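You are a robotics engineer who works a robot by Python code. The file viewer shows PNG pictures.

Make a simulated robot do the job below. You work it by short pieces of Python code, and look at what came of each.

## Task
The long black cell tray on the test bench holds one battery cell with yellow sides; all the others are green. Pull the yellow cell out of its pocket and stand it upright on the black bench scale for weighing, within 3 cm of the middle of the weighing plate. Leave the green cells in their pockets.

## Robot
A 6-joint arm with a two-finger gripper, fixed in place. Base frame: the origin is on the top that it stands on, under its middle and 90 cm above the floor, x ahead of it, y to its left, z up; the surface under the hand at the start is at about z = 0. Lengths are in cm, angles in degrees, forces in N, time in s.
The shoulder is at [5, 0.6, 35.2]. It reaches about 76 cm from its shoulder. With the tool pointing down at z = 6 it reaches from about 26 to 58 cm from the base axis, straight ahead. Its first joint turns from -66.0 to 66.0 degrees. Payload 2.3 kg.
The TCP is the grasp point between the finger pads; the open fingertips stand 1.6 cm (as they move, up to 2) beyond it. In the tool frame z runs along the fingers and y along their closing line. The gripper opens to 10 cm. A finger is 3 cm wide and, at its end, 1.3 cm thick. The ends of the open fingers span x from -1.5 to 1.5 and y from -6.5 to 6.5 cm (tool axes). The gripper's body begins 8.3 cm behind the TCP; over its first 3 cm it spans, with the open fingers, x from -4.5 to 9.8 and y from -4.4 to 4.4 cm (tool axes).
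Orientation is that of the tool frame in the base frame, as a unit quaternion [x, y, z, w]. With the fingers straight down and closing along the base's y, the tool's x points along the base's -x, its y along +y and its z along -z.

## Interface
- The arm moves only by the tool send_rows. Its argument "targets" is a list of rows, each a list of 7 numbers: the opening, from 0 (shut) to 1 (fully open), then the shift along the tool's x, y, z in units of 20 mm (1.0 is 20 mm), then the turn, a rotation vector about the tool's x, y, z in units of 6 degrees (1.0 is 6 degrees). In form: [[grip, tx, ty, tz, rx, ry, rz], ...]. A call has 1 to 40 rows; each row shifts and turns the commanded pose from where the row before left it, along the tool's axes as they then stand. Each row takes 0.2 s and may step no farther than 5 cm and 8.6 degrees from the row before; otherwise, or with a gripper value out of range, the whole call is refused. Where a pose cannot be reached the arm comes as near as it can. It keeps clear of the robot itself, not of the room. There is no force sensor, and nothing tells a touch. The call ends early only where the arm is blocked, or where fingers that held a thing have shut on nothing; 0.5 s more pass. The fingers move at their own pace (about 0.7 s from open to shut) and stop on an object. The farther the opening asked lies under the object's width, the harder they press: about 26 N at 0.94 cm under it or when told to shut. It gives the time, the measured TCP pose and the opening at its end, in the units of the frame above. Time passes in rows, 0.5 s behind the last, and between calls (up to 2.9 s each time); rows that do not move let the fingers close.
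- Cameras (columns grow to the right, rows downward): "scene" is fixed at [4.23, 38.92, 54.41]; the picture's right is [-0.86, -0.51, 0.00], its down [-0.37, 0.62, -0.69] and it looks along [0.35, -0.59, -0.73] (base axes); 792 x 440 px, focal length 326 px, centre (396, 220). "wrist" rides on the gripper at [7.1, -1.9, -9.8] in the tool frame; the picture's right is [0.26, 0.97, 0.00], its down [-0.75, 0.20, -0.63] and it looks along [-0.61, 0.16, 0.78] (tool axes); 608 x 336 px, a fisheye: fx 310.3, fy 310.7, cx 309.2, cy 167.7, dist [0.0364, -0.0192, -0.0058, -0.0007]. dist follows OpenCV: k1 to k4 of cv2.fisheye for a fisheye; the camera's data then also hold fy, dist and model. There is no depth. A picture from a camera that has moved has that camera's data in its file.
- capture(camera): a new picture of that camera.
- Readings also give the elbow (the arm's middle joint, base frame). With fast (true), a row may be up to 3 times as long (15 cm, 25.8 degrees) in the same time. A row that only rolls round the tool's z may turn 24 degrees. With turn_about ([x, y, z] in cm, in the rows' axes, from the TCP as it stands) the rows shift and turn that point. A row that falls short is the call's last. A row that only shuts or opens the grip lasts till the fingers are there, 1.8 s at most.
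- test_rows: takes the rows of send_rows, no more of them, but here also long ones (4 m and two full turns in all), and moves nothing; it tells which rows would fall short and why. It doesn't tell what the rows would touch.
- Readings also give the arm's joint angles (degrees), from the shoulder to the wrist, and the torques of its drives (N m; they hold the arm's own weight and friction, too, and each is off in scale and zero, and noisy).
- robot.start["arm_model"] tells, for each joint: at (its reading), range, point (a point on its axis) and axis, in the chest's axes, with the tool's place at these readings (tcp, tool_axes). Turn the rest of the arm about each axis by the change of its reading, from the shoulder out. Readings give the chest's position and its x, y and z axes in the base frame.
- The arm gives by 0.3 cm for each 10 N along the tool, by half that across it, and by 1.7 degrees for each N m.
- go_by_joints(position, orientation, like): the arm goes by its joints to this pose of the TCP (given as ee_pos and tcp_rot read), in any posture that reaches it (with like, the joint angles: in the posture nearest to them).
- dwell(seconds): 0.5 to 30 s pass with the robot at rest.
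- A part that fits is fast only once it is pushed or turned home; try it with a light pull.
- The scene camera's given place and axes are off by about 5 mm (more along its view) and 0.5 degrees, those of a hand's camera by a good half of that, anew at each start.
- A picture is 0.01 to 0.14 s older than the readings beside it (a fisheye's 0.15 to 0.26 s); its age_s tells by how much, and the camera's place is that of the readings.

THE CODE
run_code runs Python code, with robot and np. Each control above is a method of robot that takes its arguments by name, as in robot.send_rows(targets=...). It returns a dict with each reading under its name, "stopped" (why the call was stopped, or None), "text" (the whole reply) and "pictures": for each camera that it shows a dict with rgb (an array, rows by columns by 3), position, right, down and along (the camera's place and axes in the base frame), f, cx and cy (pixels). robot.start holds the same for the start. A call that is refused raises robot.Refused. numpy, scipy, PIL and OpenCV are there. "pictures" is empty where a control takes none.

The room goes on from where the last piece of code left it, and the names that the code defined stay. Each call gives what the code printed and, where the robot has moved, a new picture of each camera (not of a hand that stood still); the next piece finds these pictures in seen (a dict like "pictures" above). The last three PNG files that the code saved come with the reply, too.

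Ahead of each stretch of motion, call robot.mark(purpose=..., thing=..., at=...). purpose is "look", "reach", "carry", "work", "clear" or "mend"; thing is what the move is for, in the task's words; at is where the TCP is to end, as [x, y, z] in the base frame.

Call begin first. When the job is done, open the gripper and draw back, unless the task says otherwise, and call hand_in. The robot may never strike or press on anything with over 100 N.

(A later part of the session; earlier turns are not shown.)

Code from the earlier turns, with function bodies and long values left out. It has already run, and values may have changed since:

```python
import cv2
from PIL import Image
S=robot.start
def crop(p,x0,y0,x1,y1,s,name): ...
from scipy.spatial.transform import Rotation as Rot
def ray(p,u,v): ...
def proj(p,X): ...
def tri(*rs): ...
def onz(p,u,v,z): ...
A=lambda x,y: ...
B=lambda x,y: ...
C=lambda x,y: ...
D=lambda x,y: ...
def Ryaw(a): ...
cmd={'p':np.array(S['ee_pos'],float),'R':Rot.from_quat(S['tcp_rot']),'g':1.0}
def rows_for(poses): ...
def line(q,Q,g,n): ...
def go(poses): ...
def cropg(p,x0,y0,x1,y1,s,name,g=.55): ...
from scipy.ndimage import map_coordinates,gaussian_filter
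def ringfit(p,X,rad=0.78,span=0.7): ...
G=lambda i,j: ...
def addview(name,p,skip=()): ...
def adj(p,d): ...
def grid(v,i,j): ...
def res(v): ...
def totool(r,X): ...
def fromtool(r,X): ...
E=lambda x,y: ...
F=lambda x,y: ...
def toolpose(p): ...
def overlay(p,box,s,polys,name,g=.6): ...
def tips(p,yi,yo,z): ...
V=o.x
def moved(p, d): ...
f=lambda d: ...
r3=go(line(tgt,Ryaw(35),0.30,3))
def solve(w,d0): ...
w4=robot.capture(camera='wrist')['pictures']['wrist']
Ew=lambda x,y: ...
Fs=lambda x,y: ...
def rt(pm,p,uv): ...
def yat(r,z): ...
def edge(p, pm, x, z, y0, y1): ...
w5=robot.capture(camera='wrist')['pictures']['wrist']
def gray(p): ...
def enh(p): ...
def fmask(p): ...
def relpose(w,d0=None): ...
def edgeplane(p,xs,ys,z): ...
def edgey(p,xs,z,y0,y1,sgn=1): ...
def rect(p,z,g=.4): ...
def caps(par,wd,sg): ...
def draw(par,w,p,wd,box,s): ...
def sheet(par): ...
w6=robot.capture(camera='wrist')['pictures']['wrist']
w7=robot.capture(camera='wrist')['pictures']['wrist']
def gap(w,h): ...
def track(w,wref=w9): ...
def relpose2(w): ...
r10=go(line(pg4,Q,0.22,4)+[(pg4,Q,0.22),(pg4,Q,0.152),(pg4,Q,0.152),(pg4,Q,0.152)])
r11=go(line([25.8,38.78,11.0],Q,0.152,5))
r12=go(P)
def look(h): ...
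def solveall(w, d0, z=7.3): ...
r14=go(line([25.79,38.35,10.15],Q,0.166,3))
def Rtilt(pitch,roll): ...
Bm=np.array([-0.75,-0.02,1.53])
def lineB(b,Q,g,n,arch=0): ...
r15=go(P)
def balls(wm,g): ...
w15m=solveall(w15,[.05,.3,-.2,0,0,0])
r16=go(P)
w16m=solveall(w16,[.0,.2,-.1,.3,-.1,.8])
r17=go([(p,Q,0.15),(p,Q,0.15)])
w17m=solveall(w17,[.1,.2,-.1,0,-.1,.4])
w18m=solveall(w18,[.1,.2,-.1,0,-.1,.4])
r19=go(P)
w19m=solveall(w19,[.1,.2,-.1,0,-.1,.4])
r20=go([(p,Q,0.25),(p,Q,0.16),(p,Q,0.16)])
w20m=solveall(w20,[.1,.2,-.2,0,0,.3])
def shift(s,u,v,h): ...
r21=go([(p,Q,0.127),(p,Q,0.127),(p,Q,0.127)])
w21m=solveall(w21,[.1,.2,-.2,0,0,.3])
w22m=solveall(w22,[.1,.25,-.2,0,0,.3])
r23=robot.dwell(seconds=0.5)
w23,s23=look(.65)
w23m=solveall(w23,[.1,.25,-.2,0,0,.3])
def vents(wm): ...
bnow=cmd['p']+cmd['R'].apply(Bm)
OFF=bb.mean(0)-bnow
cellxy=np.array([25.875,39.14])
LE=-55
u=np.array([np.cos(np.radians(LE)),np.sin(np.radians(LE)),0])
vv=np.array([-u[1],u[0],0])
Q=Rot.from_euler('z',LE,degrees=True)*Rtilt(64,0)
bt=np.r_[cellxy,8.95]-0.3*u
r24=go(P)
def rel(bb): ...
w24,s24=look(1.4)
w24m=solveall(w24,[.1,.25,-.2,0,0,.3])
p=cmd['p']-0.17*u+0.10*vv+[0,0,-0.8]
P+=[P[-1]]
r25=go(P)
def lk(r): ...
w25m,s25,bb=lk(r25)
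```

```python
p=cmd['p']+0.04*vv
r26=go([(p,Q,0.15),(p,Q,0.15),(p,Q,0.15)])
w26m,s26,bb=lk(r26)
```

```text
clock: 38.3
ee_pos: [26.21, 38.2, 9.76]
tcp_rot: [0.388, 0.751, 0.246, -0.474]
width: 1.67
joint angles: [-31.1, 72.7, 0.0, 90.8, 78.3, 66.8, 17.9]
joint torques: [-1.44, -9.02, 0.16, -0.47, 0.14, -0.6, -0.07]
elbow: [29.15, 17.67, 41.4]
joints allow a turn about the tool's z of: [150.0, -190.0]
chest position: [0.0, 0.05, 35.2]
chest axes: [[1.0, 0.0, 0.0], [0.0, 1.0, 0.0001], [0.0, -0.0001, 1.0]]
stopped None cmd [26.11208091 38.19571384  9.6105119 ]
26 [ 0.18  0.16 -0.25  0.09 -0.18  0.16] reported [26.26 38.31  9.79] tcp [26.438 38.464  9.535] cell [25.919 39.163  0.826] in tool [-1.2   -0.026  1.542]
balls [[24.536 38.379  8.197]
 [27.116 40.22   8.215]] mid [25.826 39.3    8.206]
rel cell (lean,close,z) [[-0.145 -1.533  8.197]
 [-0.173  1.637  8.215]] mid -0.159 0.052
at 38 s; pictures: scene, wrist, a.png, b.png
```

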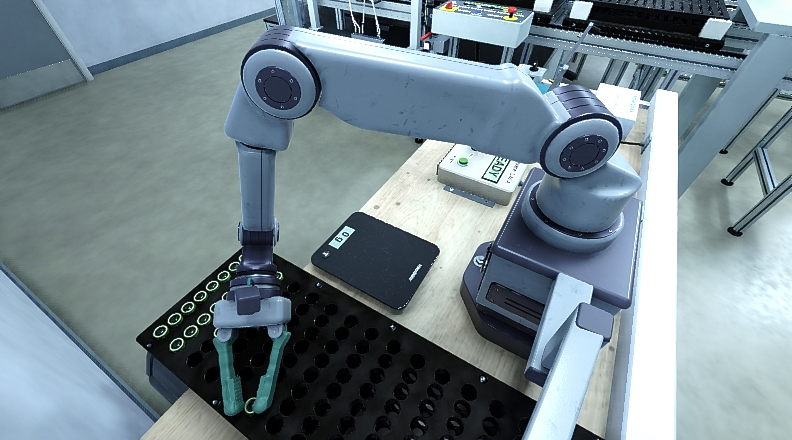

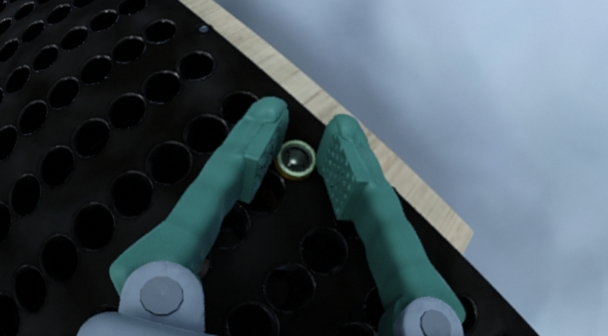

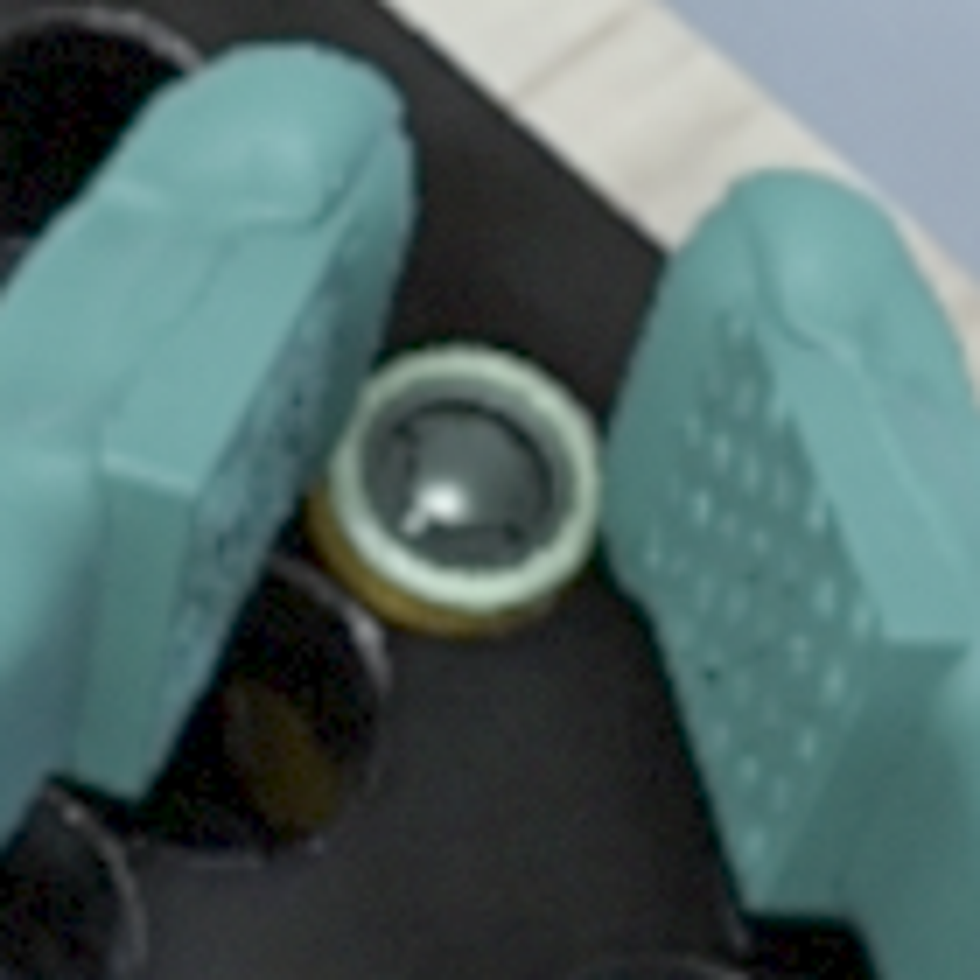

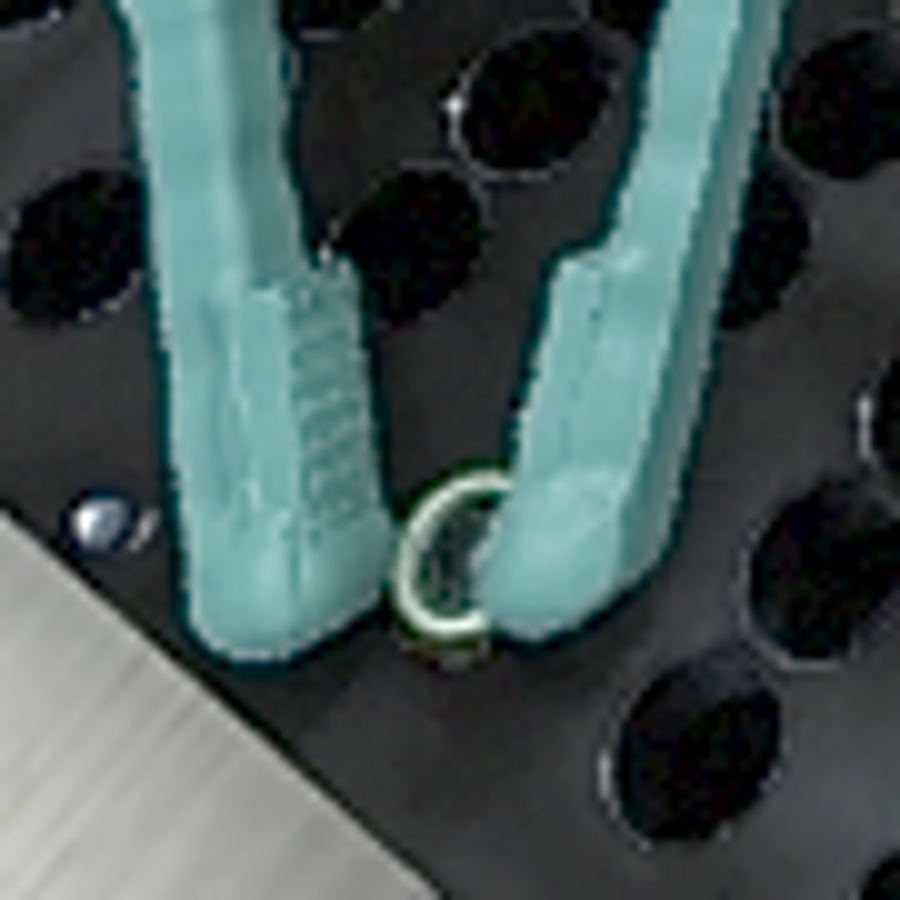

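```python
robot.mark(purpose="work",thing="yellow cell",at=[26.1,38.2,18.5])
r27=go(line(p+0.05*u+[0,0,0.9],Q,0.15,5))
w27m,s27,bb=lk(r27)
```

```text
clock: 39.4
ee_pos: [26.23, 38.16, 10.39]
tcp_rot: [0.388, 0.754, 0.244, -0.471]
width: 1.44
joint angles: [-31.2, 71.4, 0.0, 91.7, 78.2, 66.5, 18.2]
joint torques: [-1.58, -12.33, 0.17, -0.54, 0.22, 1.38, 0.07]
elbow: [29.2, 17.52, 42.22]
joints allow a turn about the tool's z of: [150.0, -190.0]
chest position: [0.0, 0.05, 35.2]
chest axes: [[1.0, 0.0, 0.0], [0.0, 1.0, 0.0], [0.0, 0.0, 1.0]]
stopped in row 5: the held thing left the tool; the commanded pose is now the measured one
stopped stopped in row 5: the held thing left the tool; the commanded pose is now the measured one cmd [26.14075973 38.15475623 10.5105119 ]
25 [ 0.17  0.12 -0.54 -0.   -0.24  0.07] reported [26.25 38.35 10.47] tcp [26.424 38.467  9.926] cell [25.868 39.15   0.826] in tool [-1.539 -0.071  1.727]
balls [[24.631 38.432  8.59 ]
 [27.026 40.137  8.608]] mid [25.828 39.284  8.599]
rel cell (lean,close,z) [[-0.134 -1.425  8.59 ]
 [-0.157  1.514  8.608]] mid -0.145 0.044
at 39 s; pictures: scene, wrist, a.png, b.png
```

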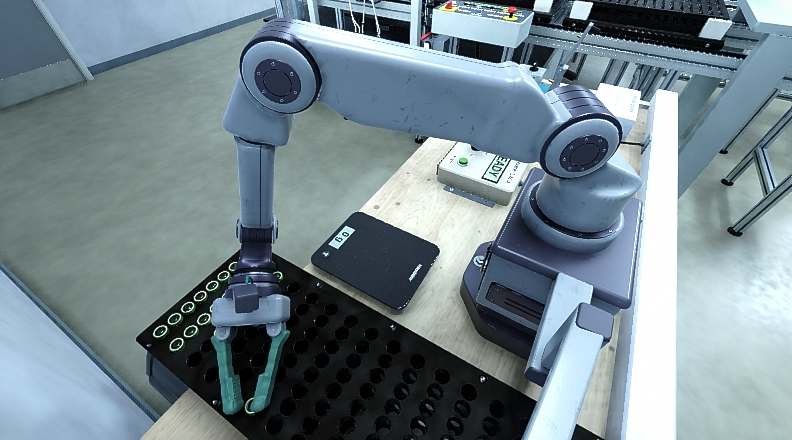

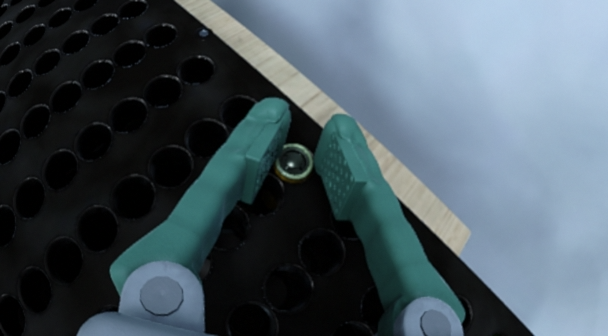

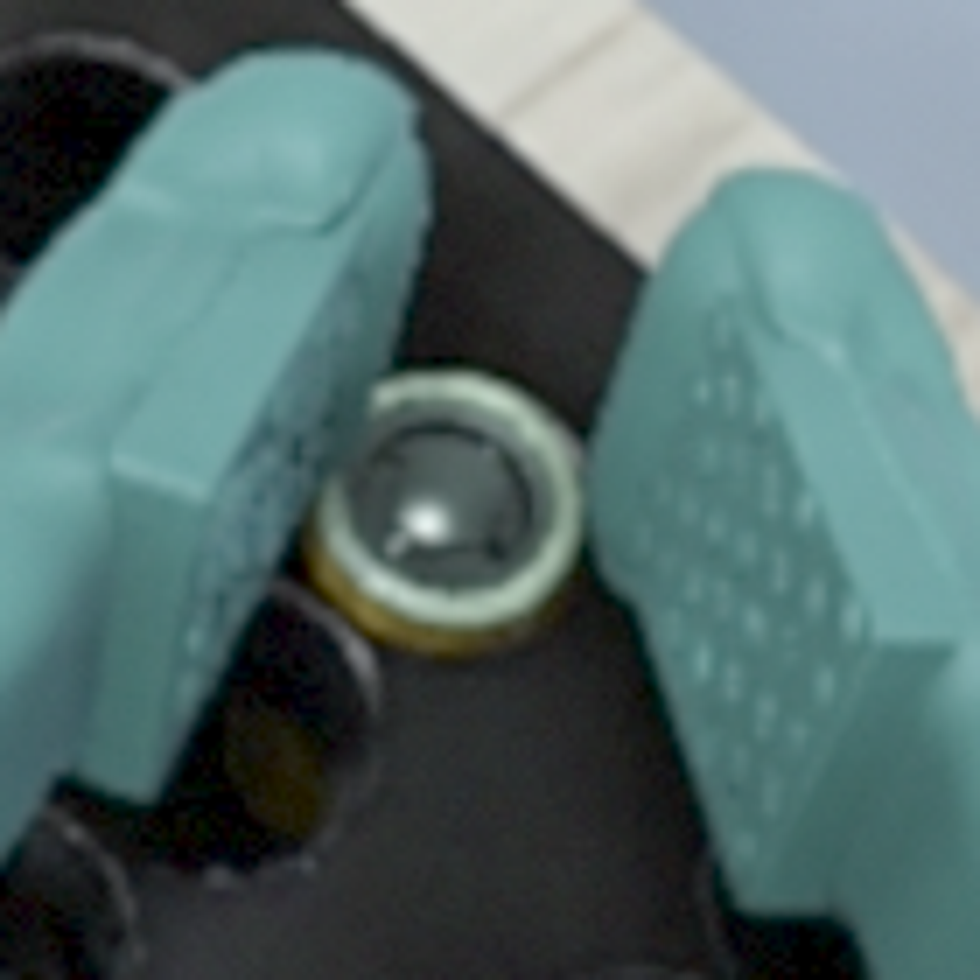

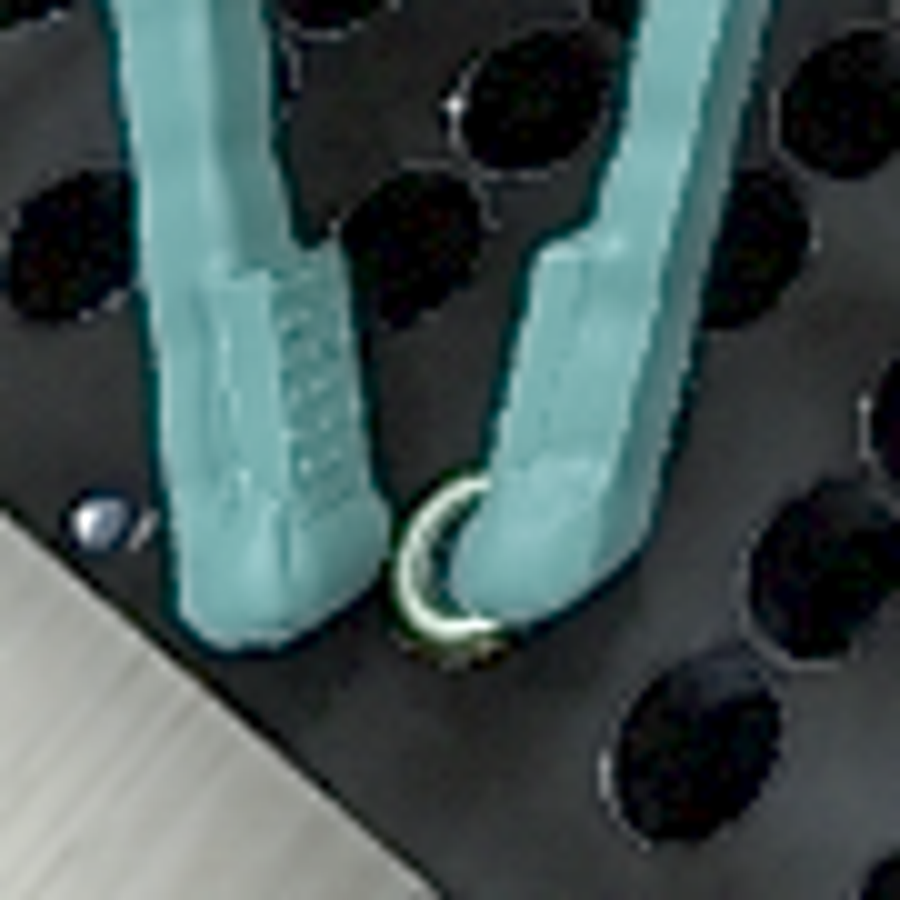

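```python
for w in (w4,w5,w6,w7): solveall(w,[.05,.25,-.2,0,0,0])
cmd['p']=np.array([26.18,38.15,10.40])
p=np.array([26.10,38.17,9.66])
robot.mark(purpose="mend",thing="yellow cell",at=[float(x) for x in p])
r28=go([(cmd['p'].copy(),Q,0.23)]+[(q,R_,0.23) for q,R_,g in line(p,Q,0.23,3)]+[(p,Q,0.23),(p,Q,0.125),(p,Q,0.125),(p,Q,0.125)])
w28m,s28,bb=lk(r28)
def gap2(w):
    # finger travel from the pad's rear corners, by edge position
    wa=adj(w,V[12:]);t,Rt=toolpose(w);e=[]
    for sg in(-1,1):
        ys=np.linspace(sg*.2,sg*1.5,500);acc=0
        for xx in (np.linspace(.45,.7,7)):
            q=proj(wa,np.stack([xx+0*ys,ys,1.5+0*ys],1)@Rt.T+t);a=w['rgb'].astype(float)
            acc=acc+map_coordinates(a[...,1],[q[:,1],q[:,0]],order=1)
        e.append(ys[np.argmax(np.gradient(gaussian_filter(acc,12)))])
    return np.round(e,3),round(e[1]-e[0],3)
for w in(w24m,w25m,w26m,w27m,w28m,w20m,w21m,w22m,w17m,w18m):print(gap2(w))
```

```text
25 [-0.1   0.26 -0.2   0.06 -0.17  0.31] reported [25.99 39.14  9.96] tcp [25.888 39.401  9.757] cell [25.667 39.094  0.636] in tool [ 0.374 -0.123  1.968]
24 [-0.05  0.18 -0.24 -0.05 -0.12  0.35] reported [25.92 39.1   9.87] tcp [25.869 39.274  9.627] cell [25.874 39.228  0.827] in tool [ 0.031 -0.04   1.841]
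24 [-0.07  0.17 -0.13  0.05 -0.16  0.35] reported [25.91 39.11  9.9 ] tcp [25.841 39.273  9.769] cell [25.836 39.225  0.844] in tool [ 0.046 -0.037  1.983]
24 [-0.12  0.29  0.05  0.1  -0.23  0.36] reported [25.97 39.03  9.75] tcp [25.849 39.324  9.802] cell [25.823 39.262  0.832] in tool [ 0.071 -0.036  2.016]
clock: 41.5
ee_pos: [26.27, 38.29, 9.77]
tcp_rot: [0.387, 0.752, 0.245, -0.474]
width: 1.69
joint angles: [-31.2, 72.7, 0.0, 90.9, 78.3, 66.8, 17.8]
joint torques: [-1.4, -10.15, 0.18, -0.63, 0.21, 0.04, -0.08]
elbow: [29.43, 17.69, 41.39]
joints allow a turn about the tool's z of: [150.0, -190.0]
chest position: [0.0, 0.05, 35.2]
chest axes: [[1.0, 0.0, 0.0], [0.0, 1.0, 0.0], [0.0, 0.0, 1.0]]
stopped None cmd [26.1  38.17  9.66]
24 [ 0.22  0.15 -0.27  0.05 -0.22  0.11] reported [26.16 38.31  9.81] tcp [26.385 38.461  9.541] cell [25.869 39.15   0.824] in tool [-1.208 -0.029  1.537]
balls [[24.475 38.368  8.202]
 [27.069 40.224  8.219]] mid [25.772 39.296  8.21 ]
rel cell (lean,close,z) [[-0.171 -1.59   8.202]
 [-0.203  1.6    8.219]] mid -0.187 0.005
(array([-1.385,  0.885]), np.float64(2.271))
(array([-1.242,  1.151]), np.float64(2.393))
(array([-0.82 ,  0.799]), np.float64(1.619))
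(array([-0.726,  0.692]), np.float64(1.419))
(array([-0.799,  0.781]), np.float64(1.58))
(array([-0.843,  0.812]), np.float64(1.656))
(array([-0.797,  0.778]), np.float64(1.575))
(array([-0.63 ,  0.622]), np.float64(1.252))
(array([-0.914,  0.888]), np.float64(1.802))
(array([-0.742,  0.731]), np.float64(1.473))
at 42 s; pictures: scene, wrist, a.png, b.png
```

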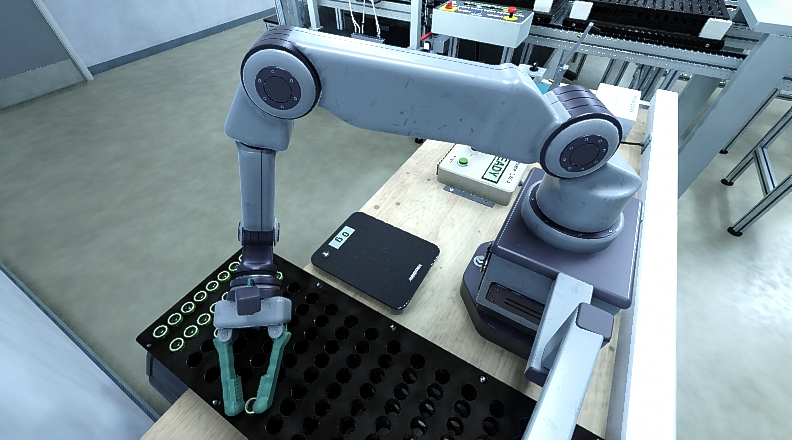

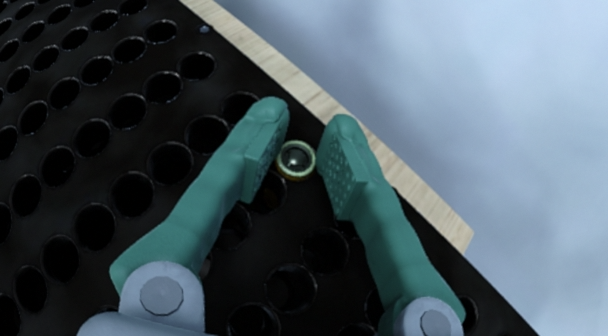

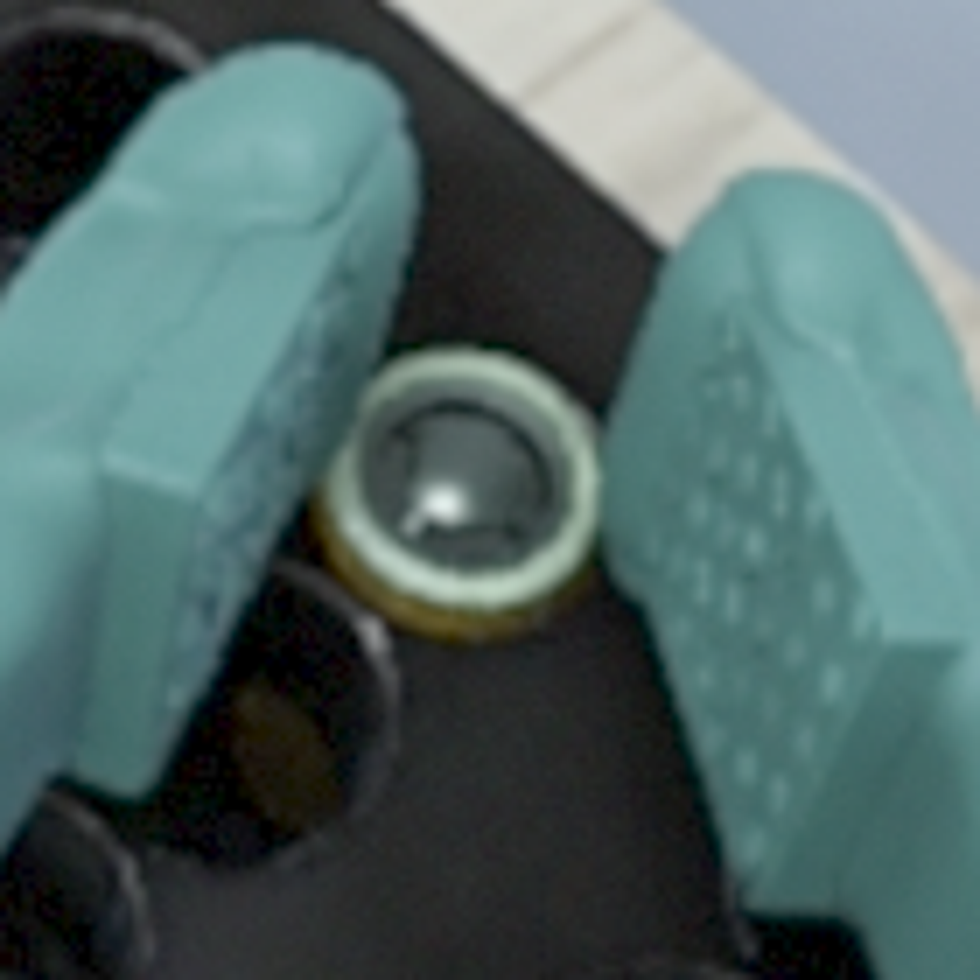

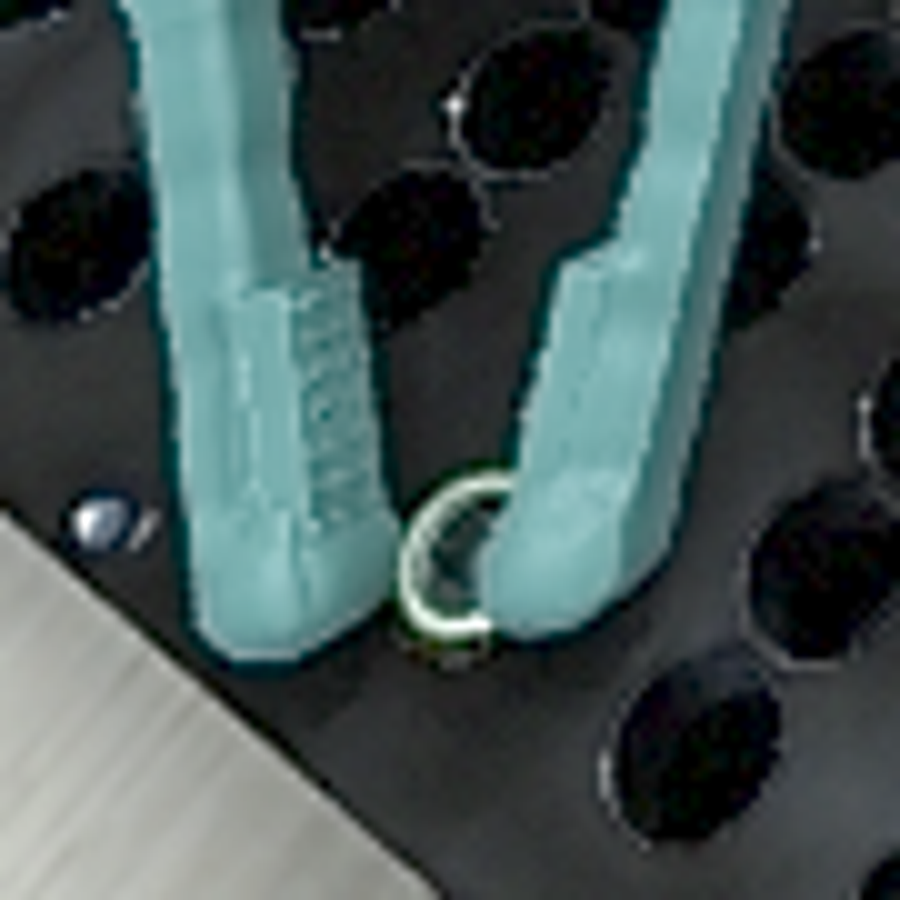

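```python
robot.mark(purpose="work",thing="yellow cell",at=[26.1,38.2,18.5])
p2=p+[0.01,-0.02,0.26]
r29=go([((p+p2)/2,Q,0.125),(p2,Q,0.125),(p2,Q,0.125)])
w29m,s29,bb=lk(r29);print(gap2(w29m))
```

```text
clock: 42.3
ee_pos: [26.0, 38.18, 10.01]
tcp_rot: [0.388, 0.753, 0.245, -0.472]
width: 1.52
joint angles: [-31.2, 72.3, 0.0, 91.2, 78.4, 66.6, 17.8]
joint torques: [-1.47, -11.64, 0.22, -0.3, 0.09, 0.96, 0.08]
elbow: [29.04, 17.86, 41.91]
joints allow a turn about the tool's z of: [150.0, -190.0]
chest position: [0.0, 0.05, 35.2]
chest axes: [[1.0, 0.0, 0.0], [0.0, 1.0, 0.0], [0.0, 0.0, 1.0]]
stopped None cmd [26.11 38.15  9.92]
24 [ 0.21  0.11 -0.42 -0.   -0.25  0.23] reported [26.16 38.36  9.97] tcp [26.376 38.468  9.554] cell [25.863 39.156  0.824] in tool [-1.215 -0.028  1.544]
balls [[24.545 38.413  8.216]
 [27.002 40.168  8.234]] mid [25.774 39.29   8.225]
rel cell (lean,close,z) [[-0.167 -1.507  8.216]
 [-0.196  1.513  8.234]] mid -0.181 0.003
(array([-0.802,  0.776]), np.float64(1.578))
at 42 s; pictures: scene, wrist, a.png, b.png
```

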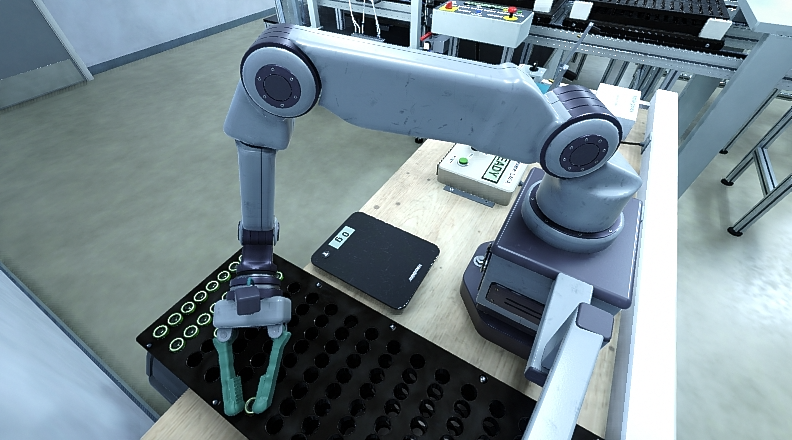

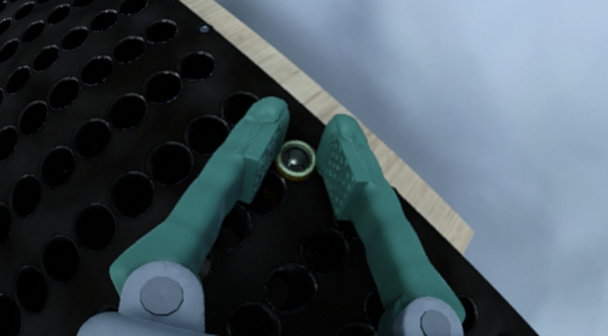

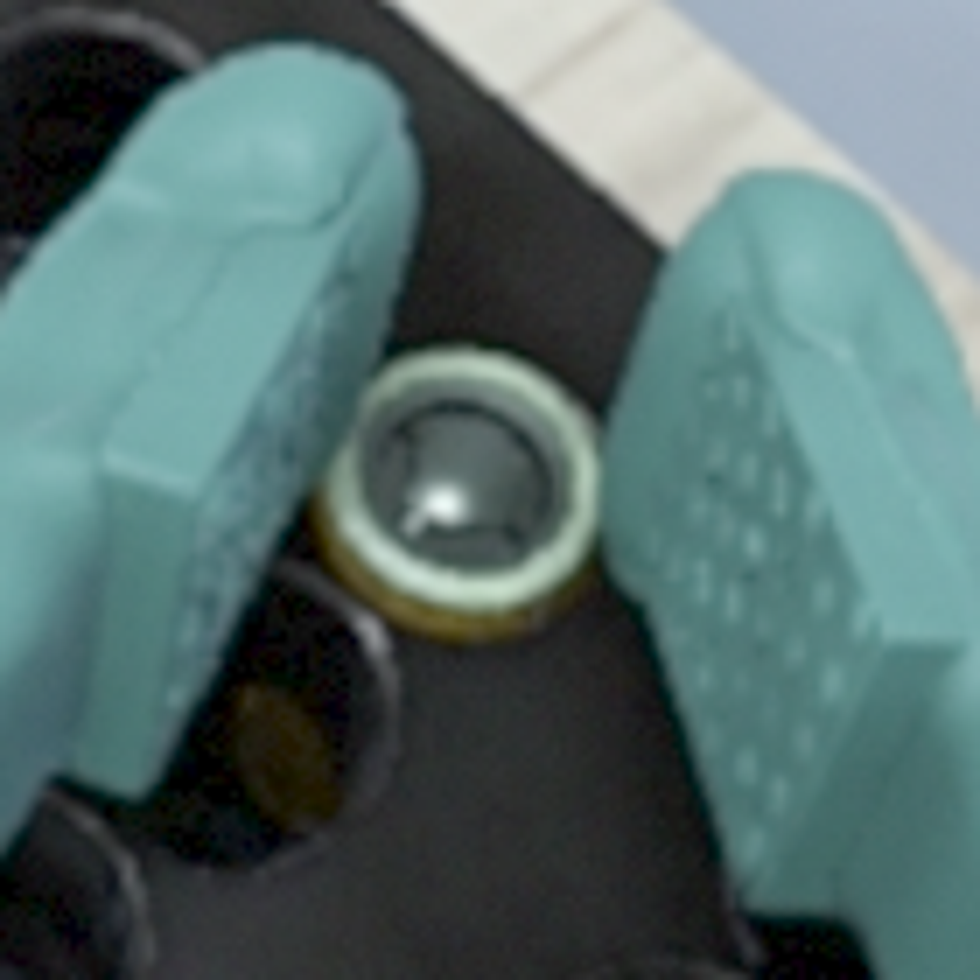

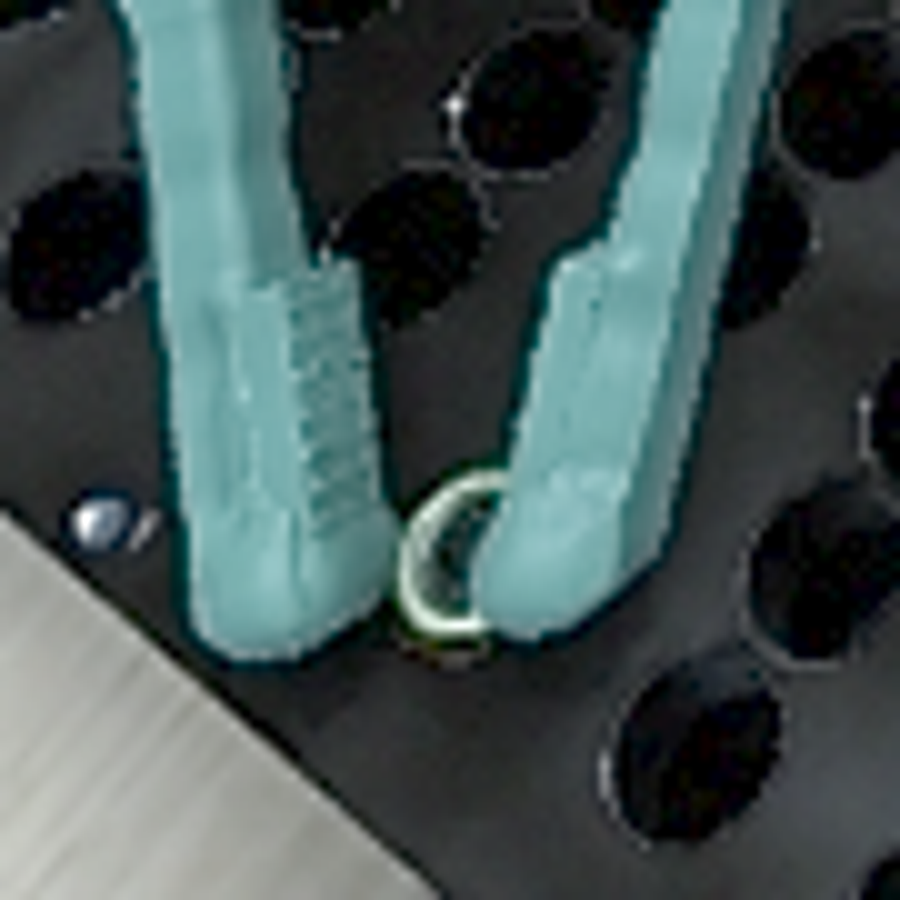

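```python
r30=robot.dwell(seconds=0.5);print(r30['text'])
w30m,s30,bb=lk(r30);print(gap2(w30m))
```

```text
clock: 42.8
ee_pos: [26.0, 38.18, 10.02]
tcp_rot: [0.388, 0.753, 0.245, -0.472]
width: 1.45
joint angles: [-31.2, 72.3, 0.0, 91.2, 78.4, 66.6, 17.8]
joint torques: [-1.3, -10.7, 0.13, -0.34, 0.04, 0.78, -0.01]
elbow: [29.04, 17.86, 41.91]
chest position: [0.0, 0.05, 35.2]
chest axes: [[1.0, 0.0, 0.0], [0.0, 1.0, 0.0], [0.0, 0.0, 1.0]]
24 [ 0.21  0.13 -0.28  0.08 -0.23  0.19] reported [26.17 38.36  9.97] tcp [26.384 38.487  9.693] cell [25.872 39.144  0.831] in tool [-1.355 -0.047  1.579]
balls [[24.584 38.45   8.359]
 [26.985 40.164  8.379]] mid [25.784 39.307  8.369]
rel cell (lean,close,z) [[-0.176 -1.453  8.359]
 [-0.202  1.497  8.379]] mid -0.189 0.022
(array([-0.711,  0.698]), np.float64(1.408))
at 43 s; pictures: scene, wrist, a.png, b.png
```

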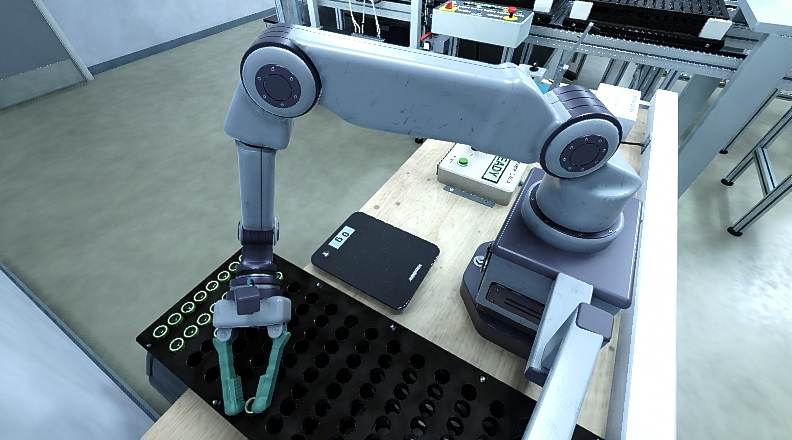

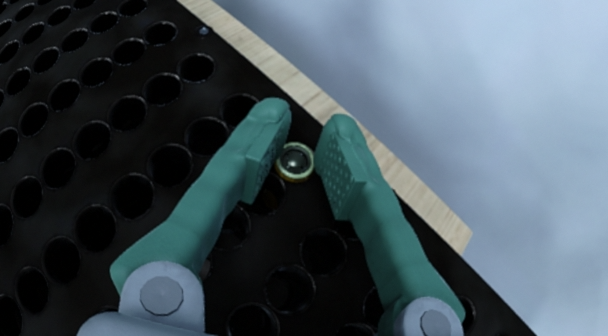

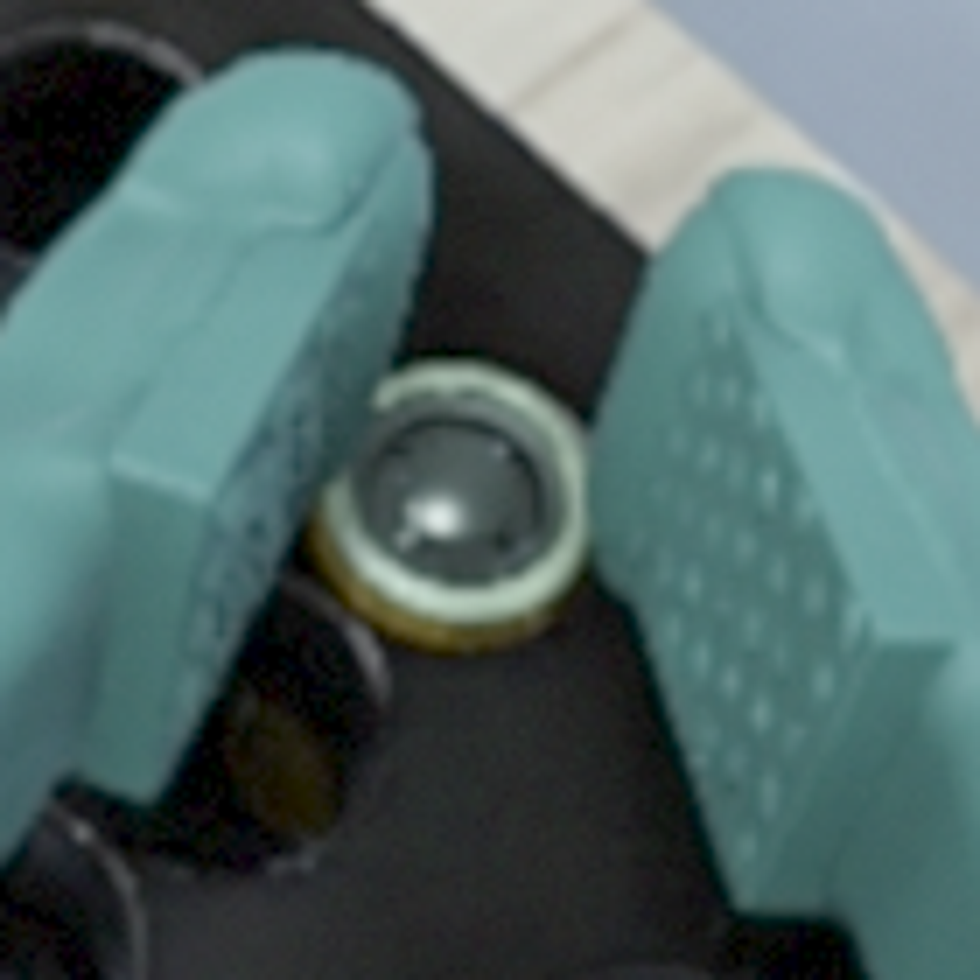

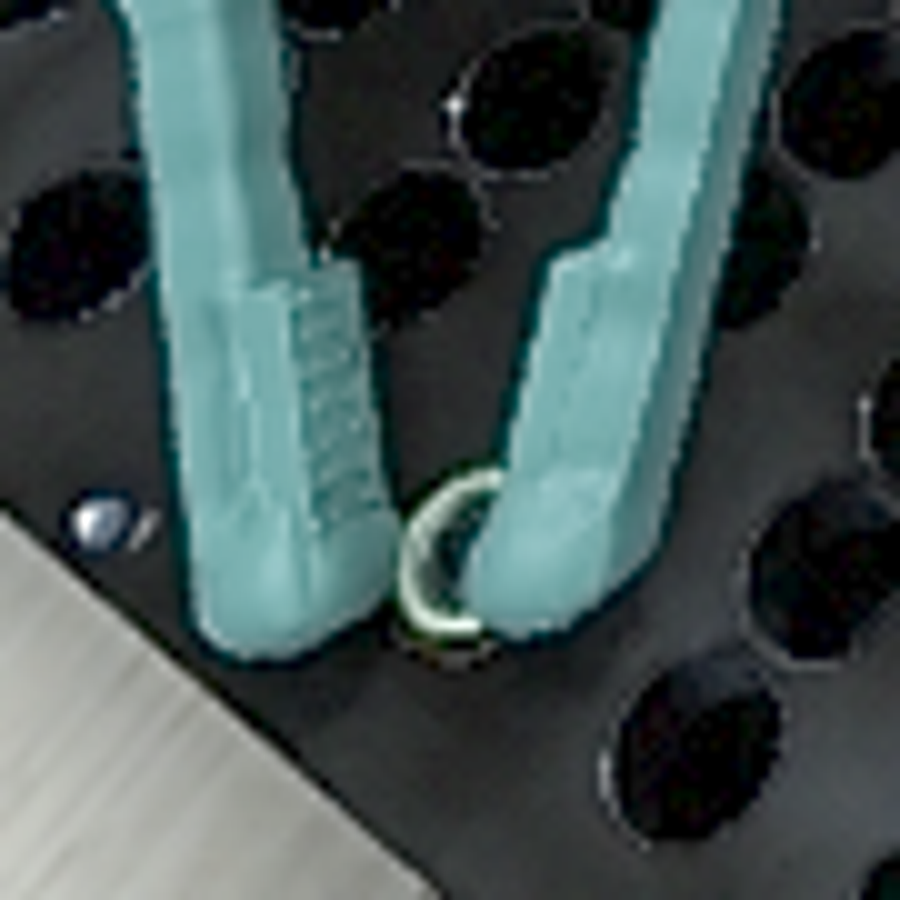

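```python
OFF=np.array([0.185,0.585,-0.125]);u=np.array([1.,0,0]);vv=np.array([0,1.,0]);cellxy=np.array([25.872,39.148])
Q=Rtilt(39,2.85)
bt=np.array([25.78,39.12,8.6])
P=lineB(bt-OFF,Q,0.23,12,1.0);P=[(a,b,max(g,min(0.23,.16+.035*i))) for i,(a,b,g) in enumerate(P)]
robot.mark(purpose="mend",thing="yellow cell",at=[float(x) for x in P[-1][0]-[0,0,.6]])
r31=go(P+[P[-1]])
def lk(r,d0=[.12,.25,-.15,.1,0,.2]):
    w=robot.capture(camera='wrist')['pictures']['wrist'];s=robot.capture(camera='scene')['pictures']['scene']
    wm=solveall(w,d0);g=gap2(wm);print('gap2+.04',g[0],round(g[1]+.04,3));b=balls(wm,g[1]+.04 if abs(g[1]-r['width'])<.25 else r['width']);rel(b)
    cropg(w,240,80,370,200,8,'a.png');cropg(s,205,350,295,440,10,'b.png');return wm,s,b
w31m,s31,bb=lk(r31)
```

```text
clock: 45.4
ee_pos: [25.91, 38.55, 10.31]
tcp_rot: [-0.011, 0.942, 0.024, -0.336]
width: 2.33
joint angles: [-43.8, 74.7, 0.0, 55.5, 28.1, 80.1, 29.9]
joint torques: [-1.6, -13.66, 0.14, -1.42, 0.32, 0.83, -0.02]
elbow: [24.8, 23.62, 40.4]
joints allow a turn about the tool's z of: [140.0, -200.0]
chest position: [0.0, 0.05, 35.2]
chest axes: [[1.0, 0.0, 0.0], [0.0, 1.0, 0.0], [0.0, 0.0, 1.0]]
stopped None cmd [25.97500073 38.47238689 10.38496357]
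22 [ 0.14  0.23 -0.    0.21  0.02 -0.24] reported [26.   38.83 10.3 ] tcp [26.142 39.057 10.301] cell [25.898 39.203  0.799] in tool [-1.397  0.005  2.111]
gap2+.04 [-1.182  1.135] 2.357
balls [[25.749 37.205  8.513]
 [25.74  41.056  8.731]] mid [25.744 39.131  8.622]
rel cell (lean,close,z) [[-0.123 -1.943  8.513]
 [-0.132  1.908  8.731]] mid -0.128 -0.017
at 45 s; pictures: scene, wrist, a.png, b.png
```

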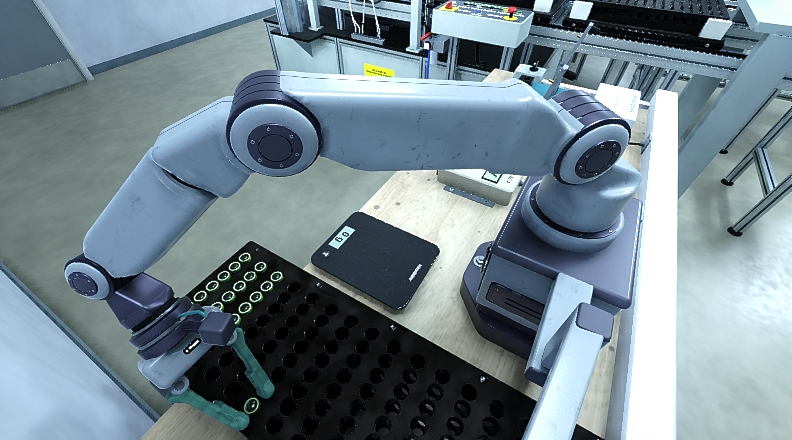

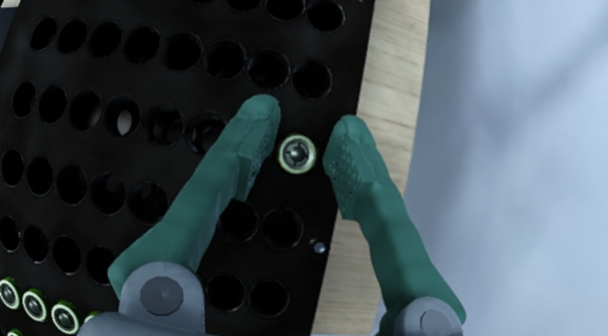

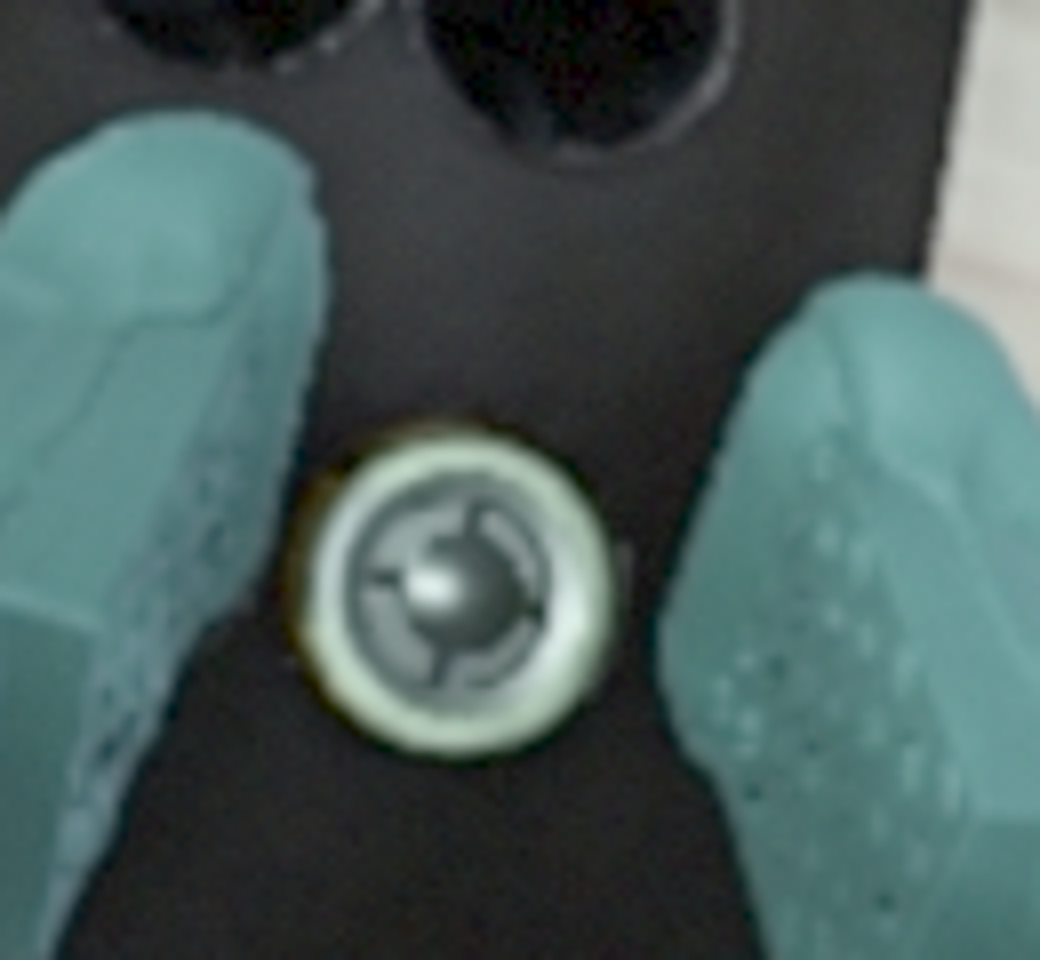

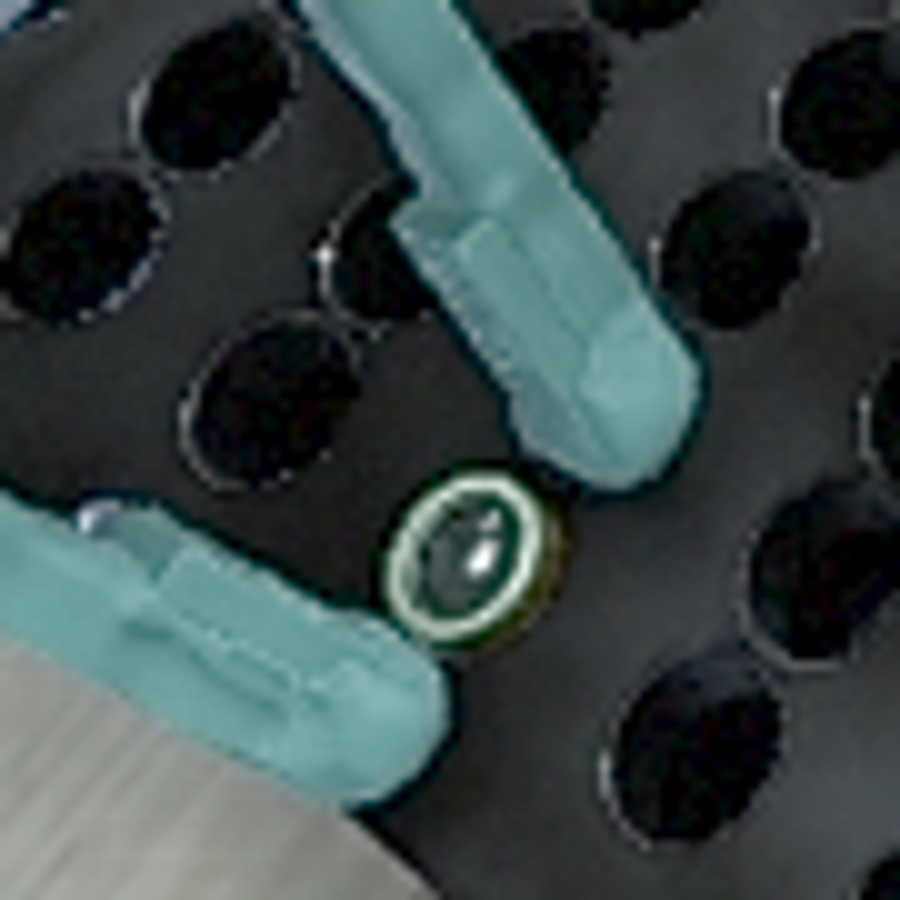

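```python
p=cmd['p']+[0.02,0.0,-0.87]
P=line(p,Q,0.23,3)
r32=go(P+[(p,Q,0.23),(p,Q,0.135),(p,Q,0.135),(p,Q,0.135)])
w32m,s32,bb=lk(r32)
def force(r,r0):
    # contact force at the tips from torque changes
    am=S['arm_model'];q=np.radians(np.array(r['joint angles'])-am['at']);Rr=np.eye(3);tt=np.zeros(3);Js=[]
    X=np.array(r['ee_pos'])+cmd['R'].apply([-.9,0,1.6])-[0,0,35.2+.4]
    for i in range(7):
        a=np.array(am['axis'][i]);pt=np.array(am['point'][i]);aw=Rr@a;pw=Rr@pt+tt
        Js.append(np.cross(aw,X-pw)/100)
        Ri=Rot.from_rotvec(a*q[i]).as_matrix();tt=tt+Rr@(pt-Ri@pt);Rr=Rr@Ri
    W=1/np.array([.25,.7,1,.25,.08,.1,.06]);d=np.array(r['joint torques'])-r0['joint torques']
    return np.linalg.lstsq(np.array(Js)*W[:,None],-d*W,rcond=None)[0].round(1)
print('F',force(r32,r31))
for nm,a,b in(('16',r16,r15),('17',r17,r15),('19',r19,r23),('20',r20,r23),('21',r21,r23),('25',r25,r24),('28',r28,r24),('30',r30,r24),('12',r12,r14),('10',r10,r11),('3',r3,r11)):print(nm,force(a,b))
```

```text
clock: 47.1
ee_pos: [25.88, 38.54, 9.91]
tcp_rot: [-0.013, 0.941, 0.025, -0.338]
width: 1.77
joint angles: [-43.7, 75.6, 0.0, 54.9, 28.3, 80.2, 29.5]
joint torques: [-0.21, -7.28, 0.17, -0.94, -0.68, -1.98, 0.1]
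elbow: [25.14, 23.89, 40.21]
joints allow a turn about the tool's z of: [140.0, -200.0]
chest position: [0.0, 0.05, 35.2]
chest axes: [[1.0, 0.0, 0.0001], [0.0, 1.0, 0.0001], [-0.0001, -0.0001, 1.0]]
stopped None cmd [25.99500073 38.47238689  9.51496357]
23 [ 0.19  0.31 -0.19  0.21  0.03  0.35] reported [25.95 38.72  9.89] tcp [26.137 39.03   9.702] cell [25.93  39.071  0.768] in tool [-1.056 -0.068  1.612]
gap2+.04 [-0.859  0.836] 1.735
balls [[25.775 37.486  7.963]
 [25.733 40.716  8.153]] mid [25.754 39.101  8.058]
rel cell (lean,close,z) [[-0.097 -1.662  7.963]
 [-0.139  1.568  8.153]] mid -0.118 -0.047
F [-4.  -2.6 16.1]
16 [-3.2 -4.1 16.7]
17 [-1.6 -5.7 17.2]
19 [-3.  -6.8 18. ]
20 [-2.7 -1.  11.8]
21 [-1.1 -0.3  8. ]
25 [-1.6 -2.4 12. ]
28 [-0.9 -1.7  7.7]
30 [0.2 0.1 3.9]
12 [-1.9 -2.9 11.4]
10 [ 0.1 -1.3  8.7]
3 [-2.4 -2.  17.3]
at 47 s; pictures: scene, wrist, a.png, b.png
```

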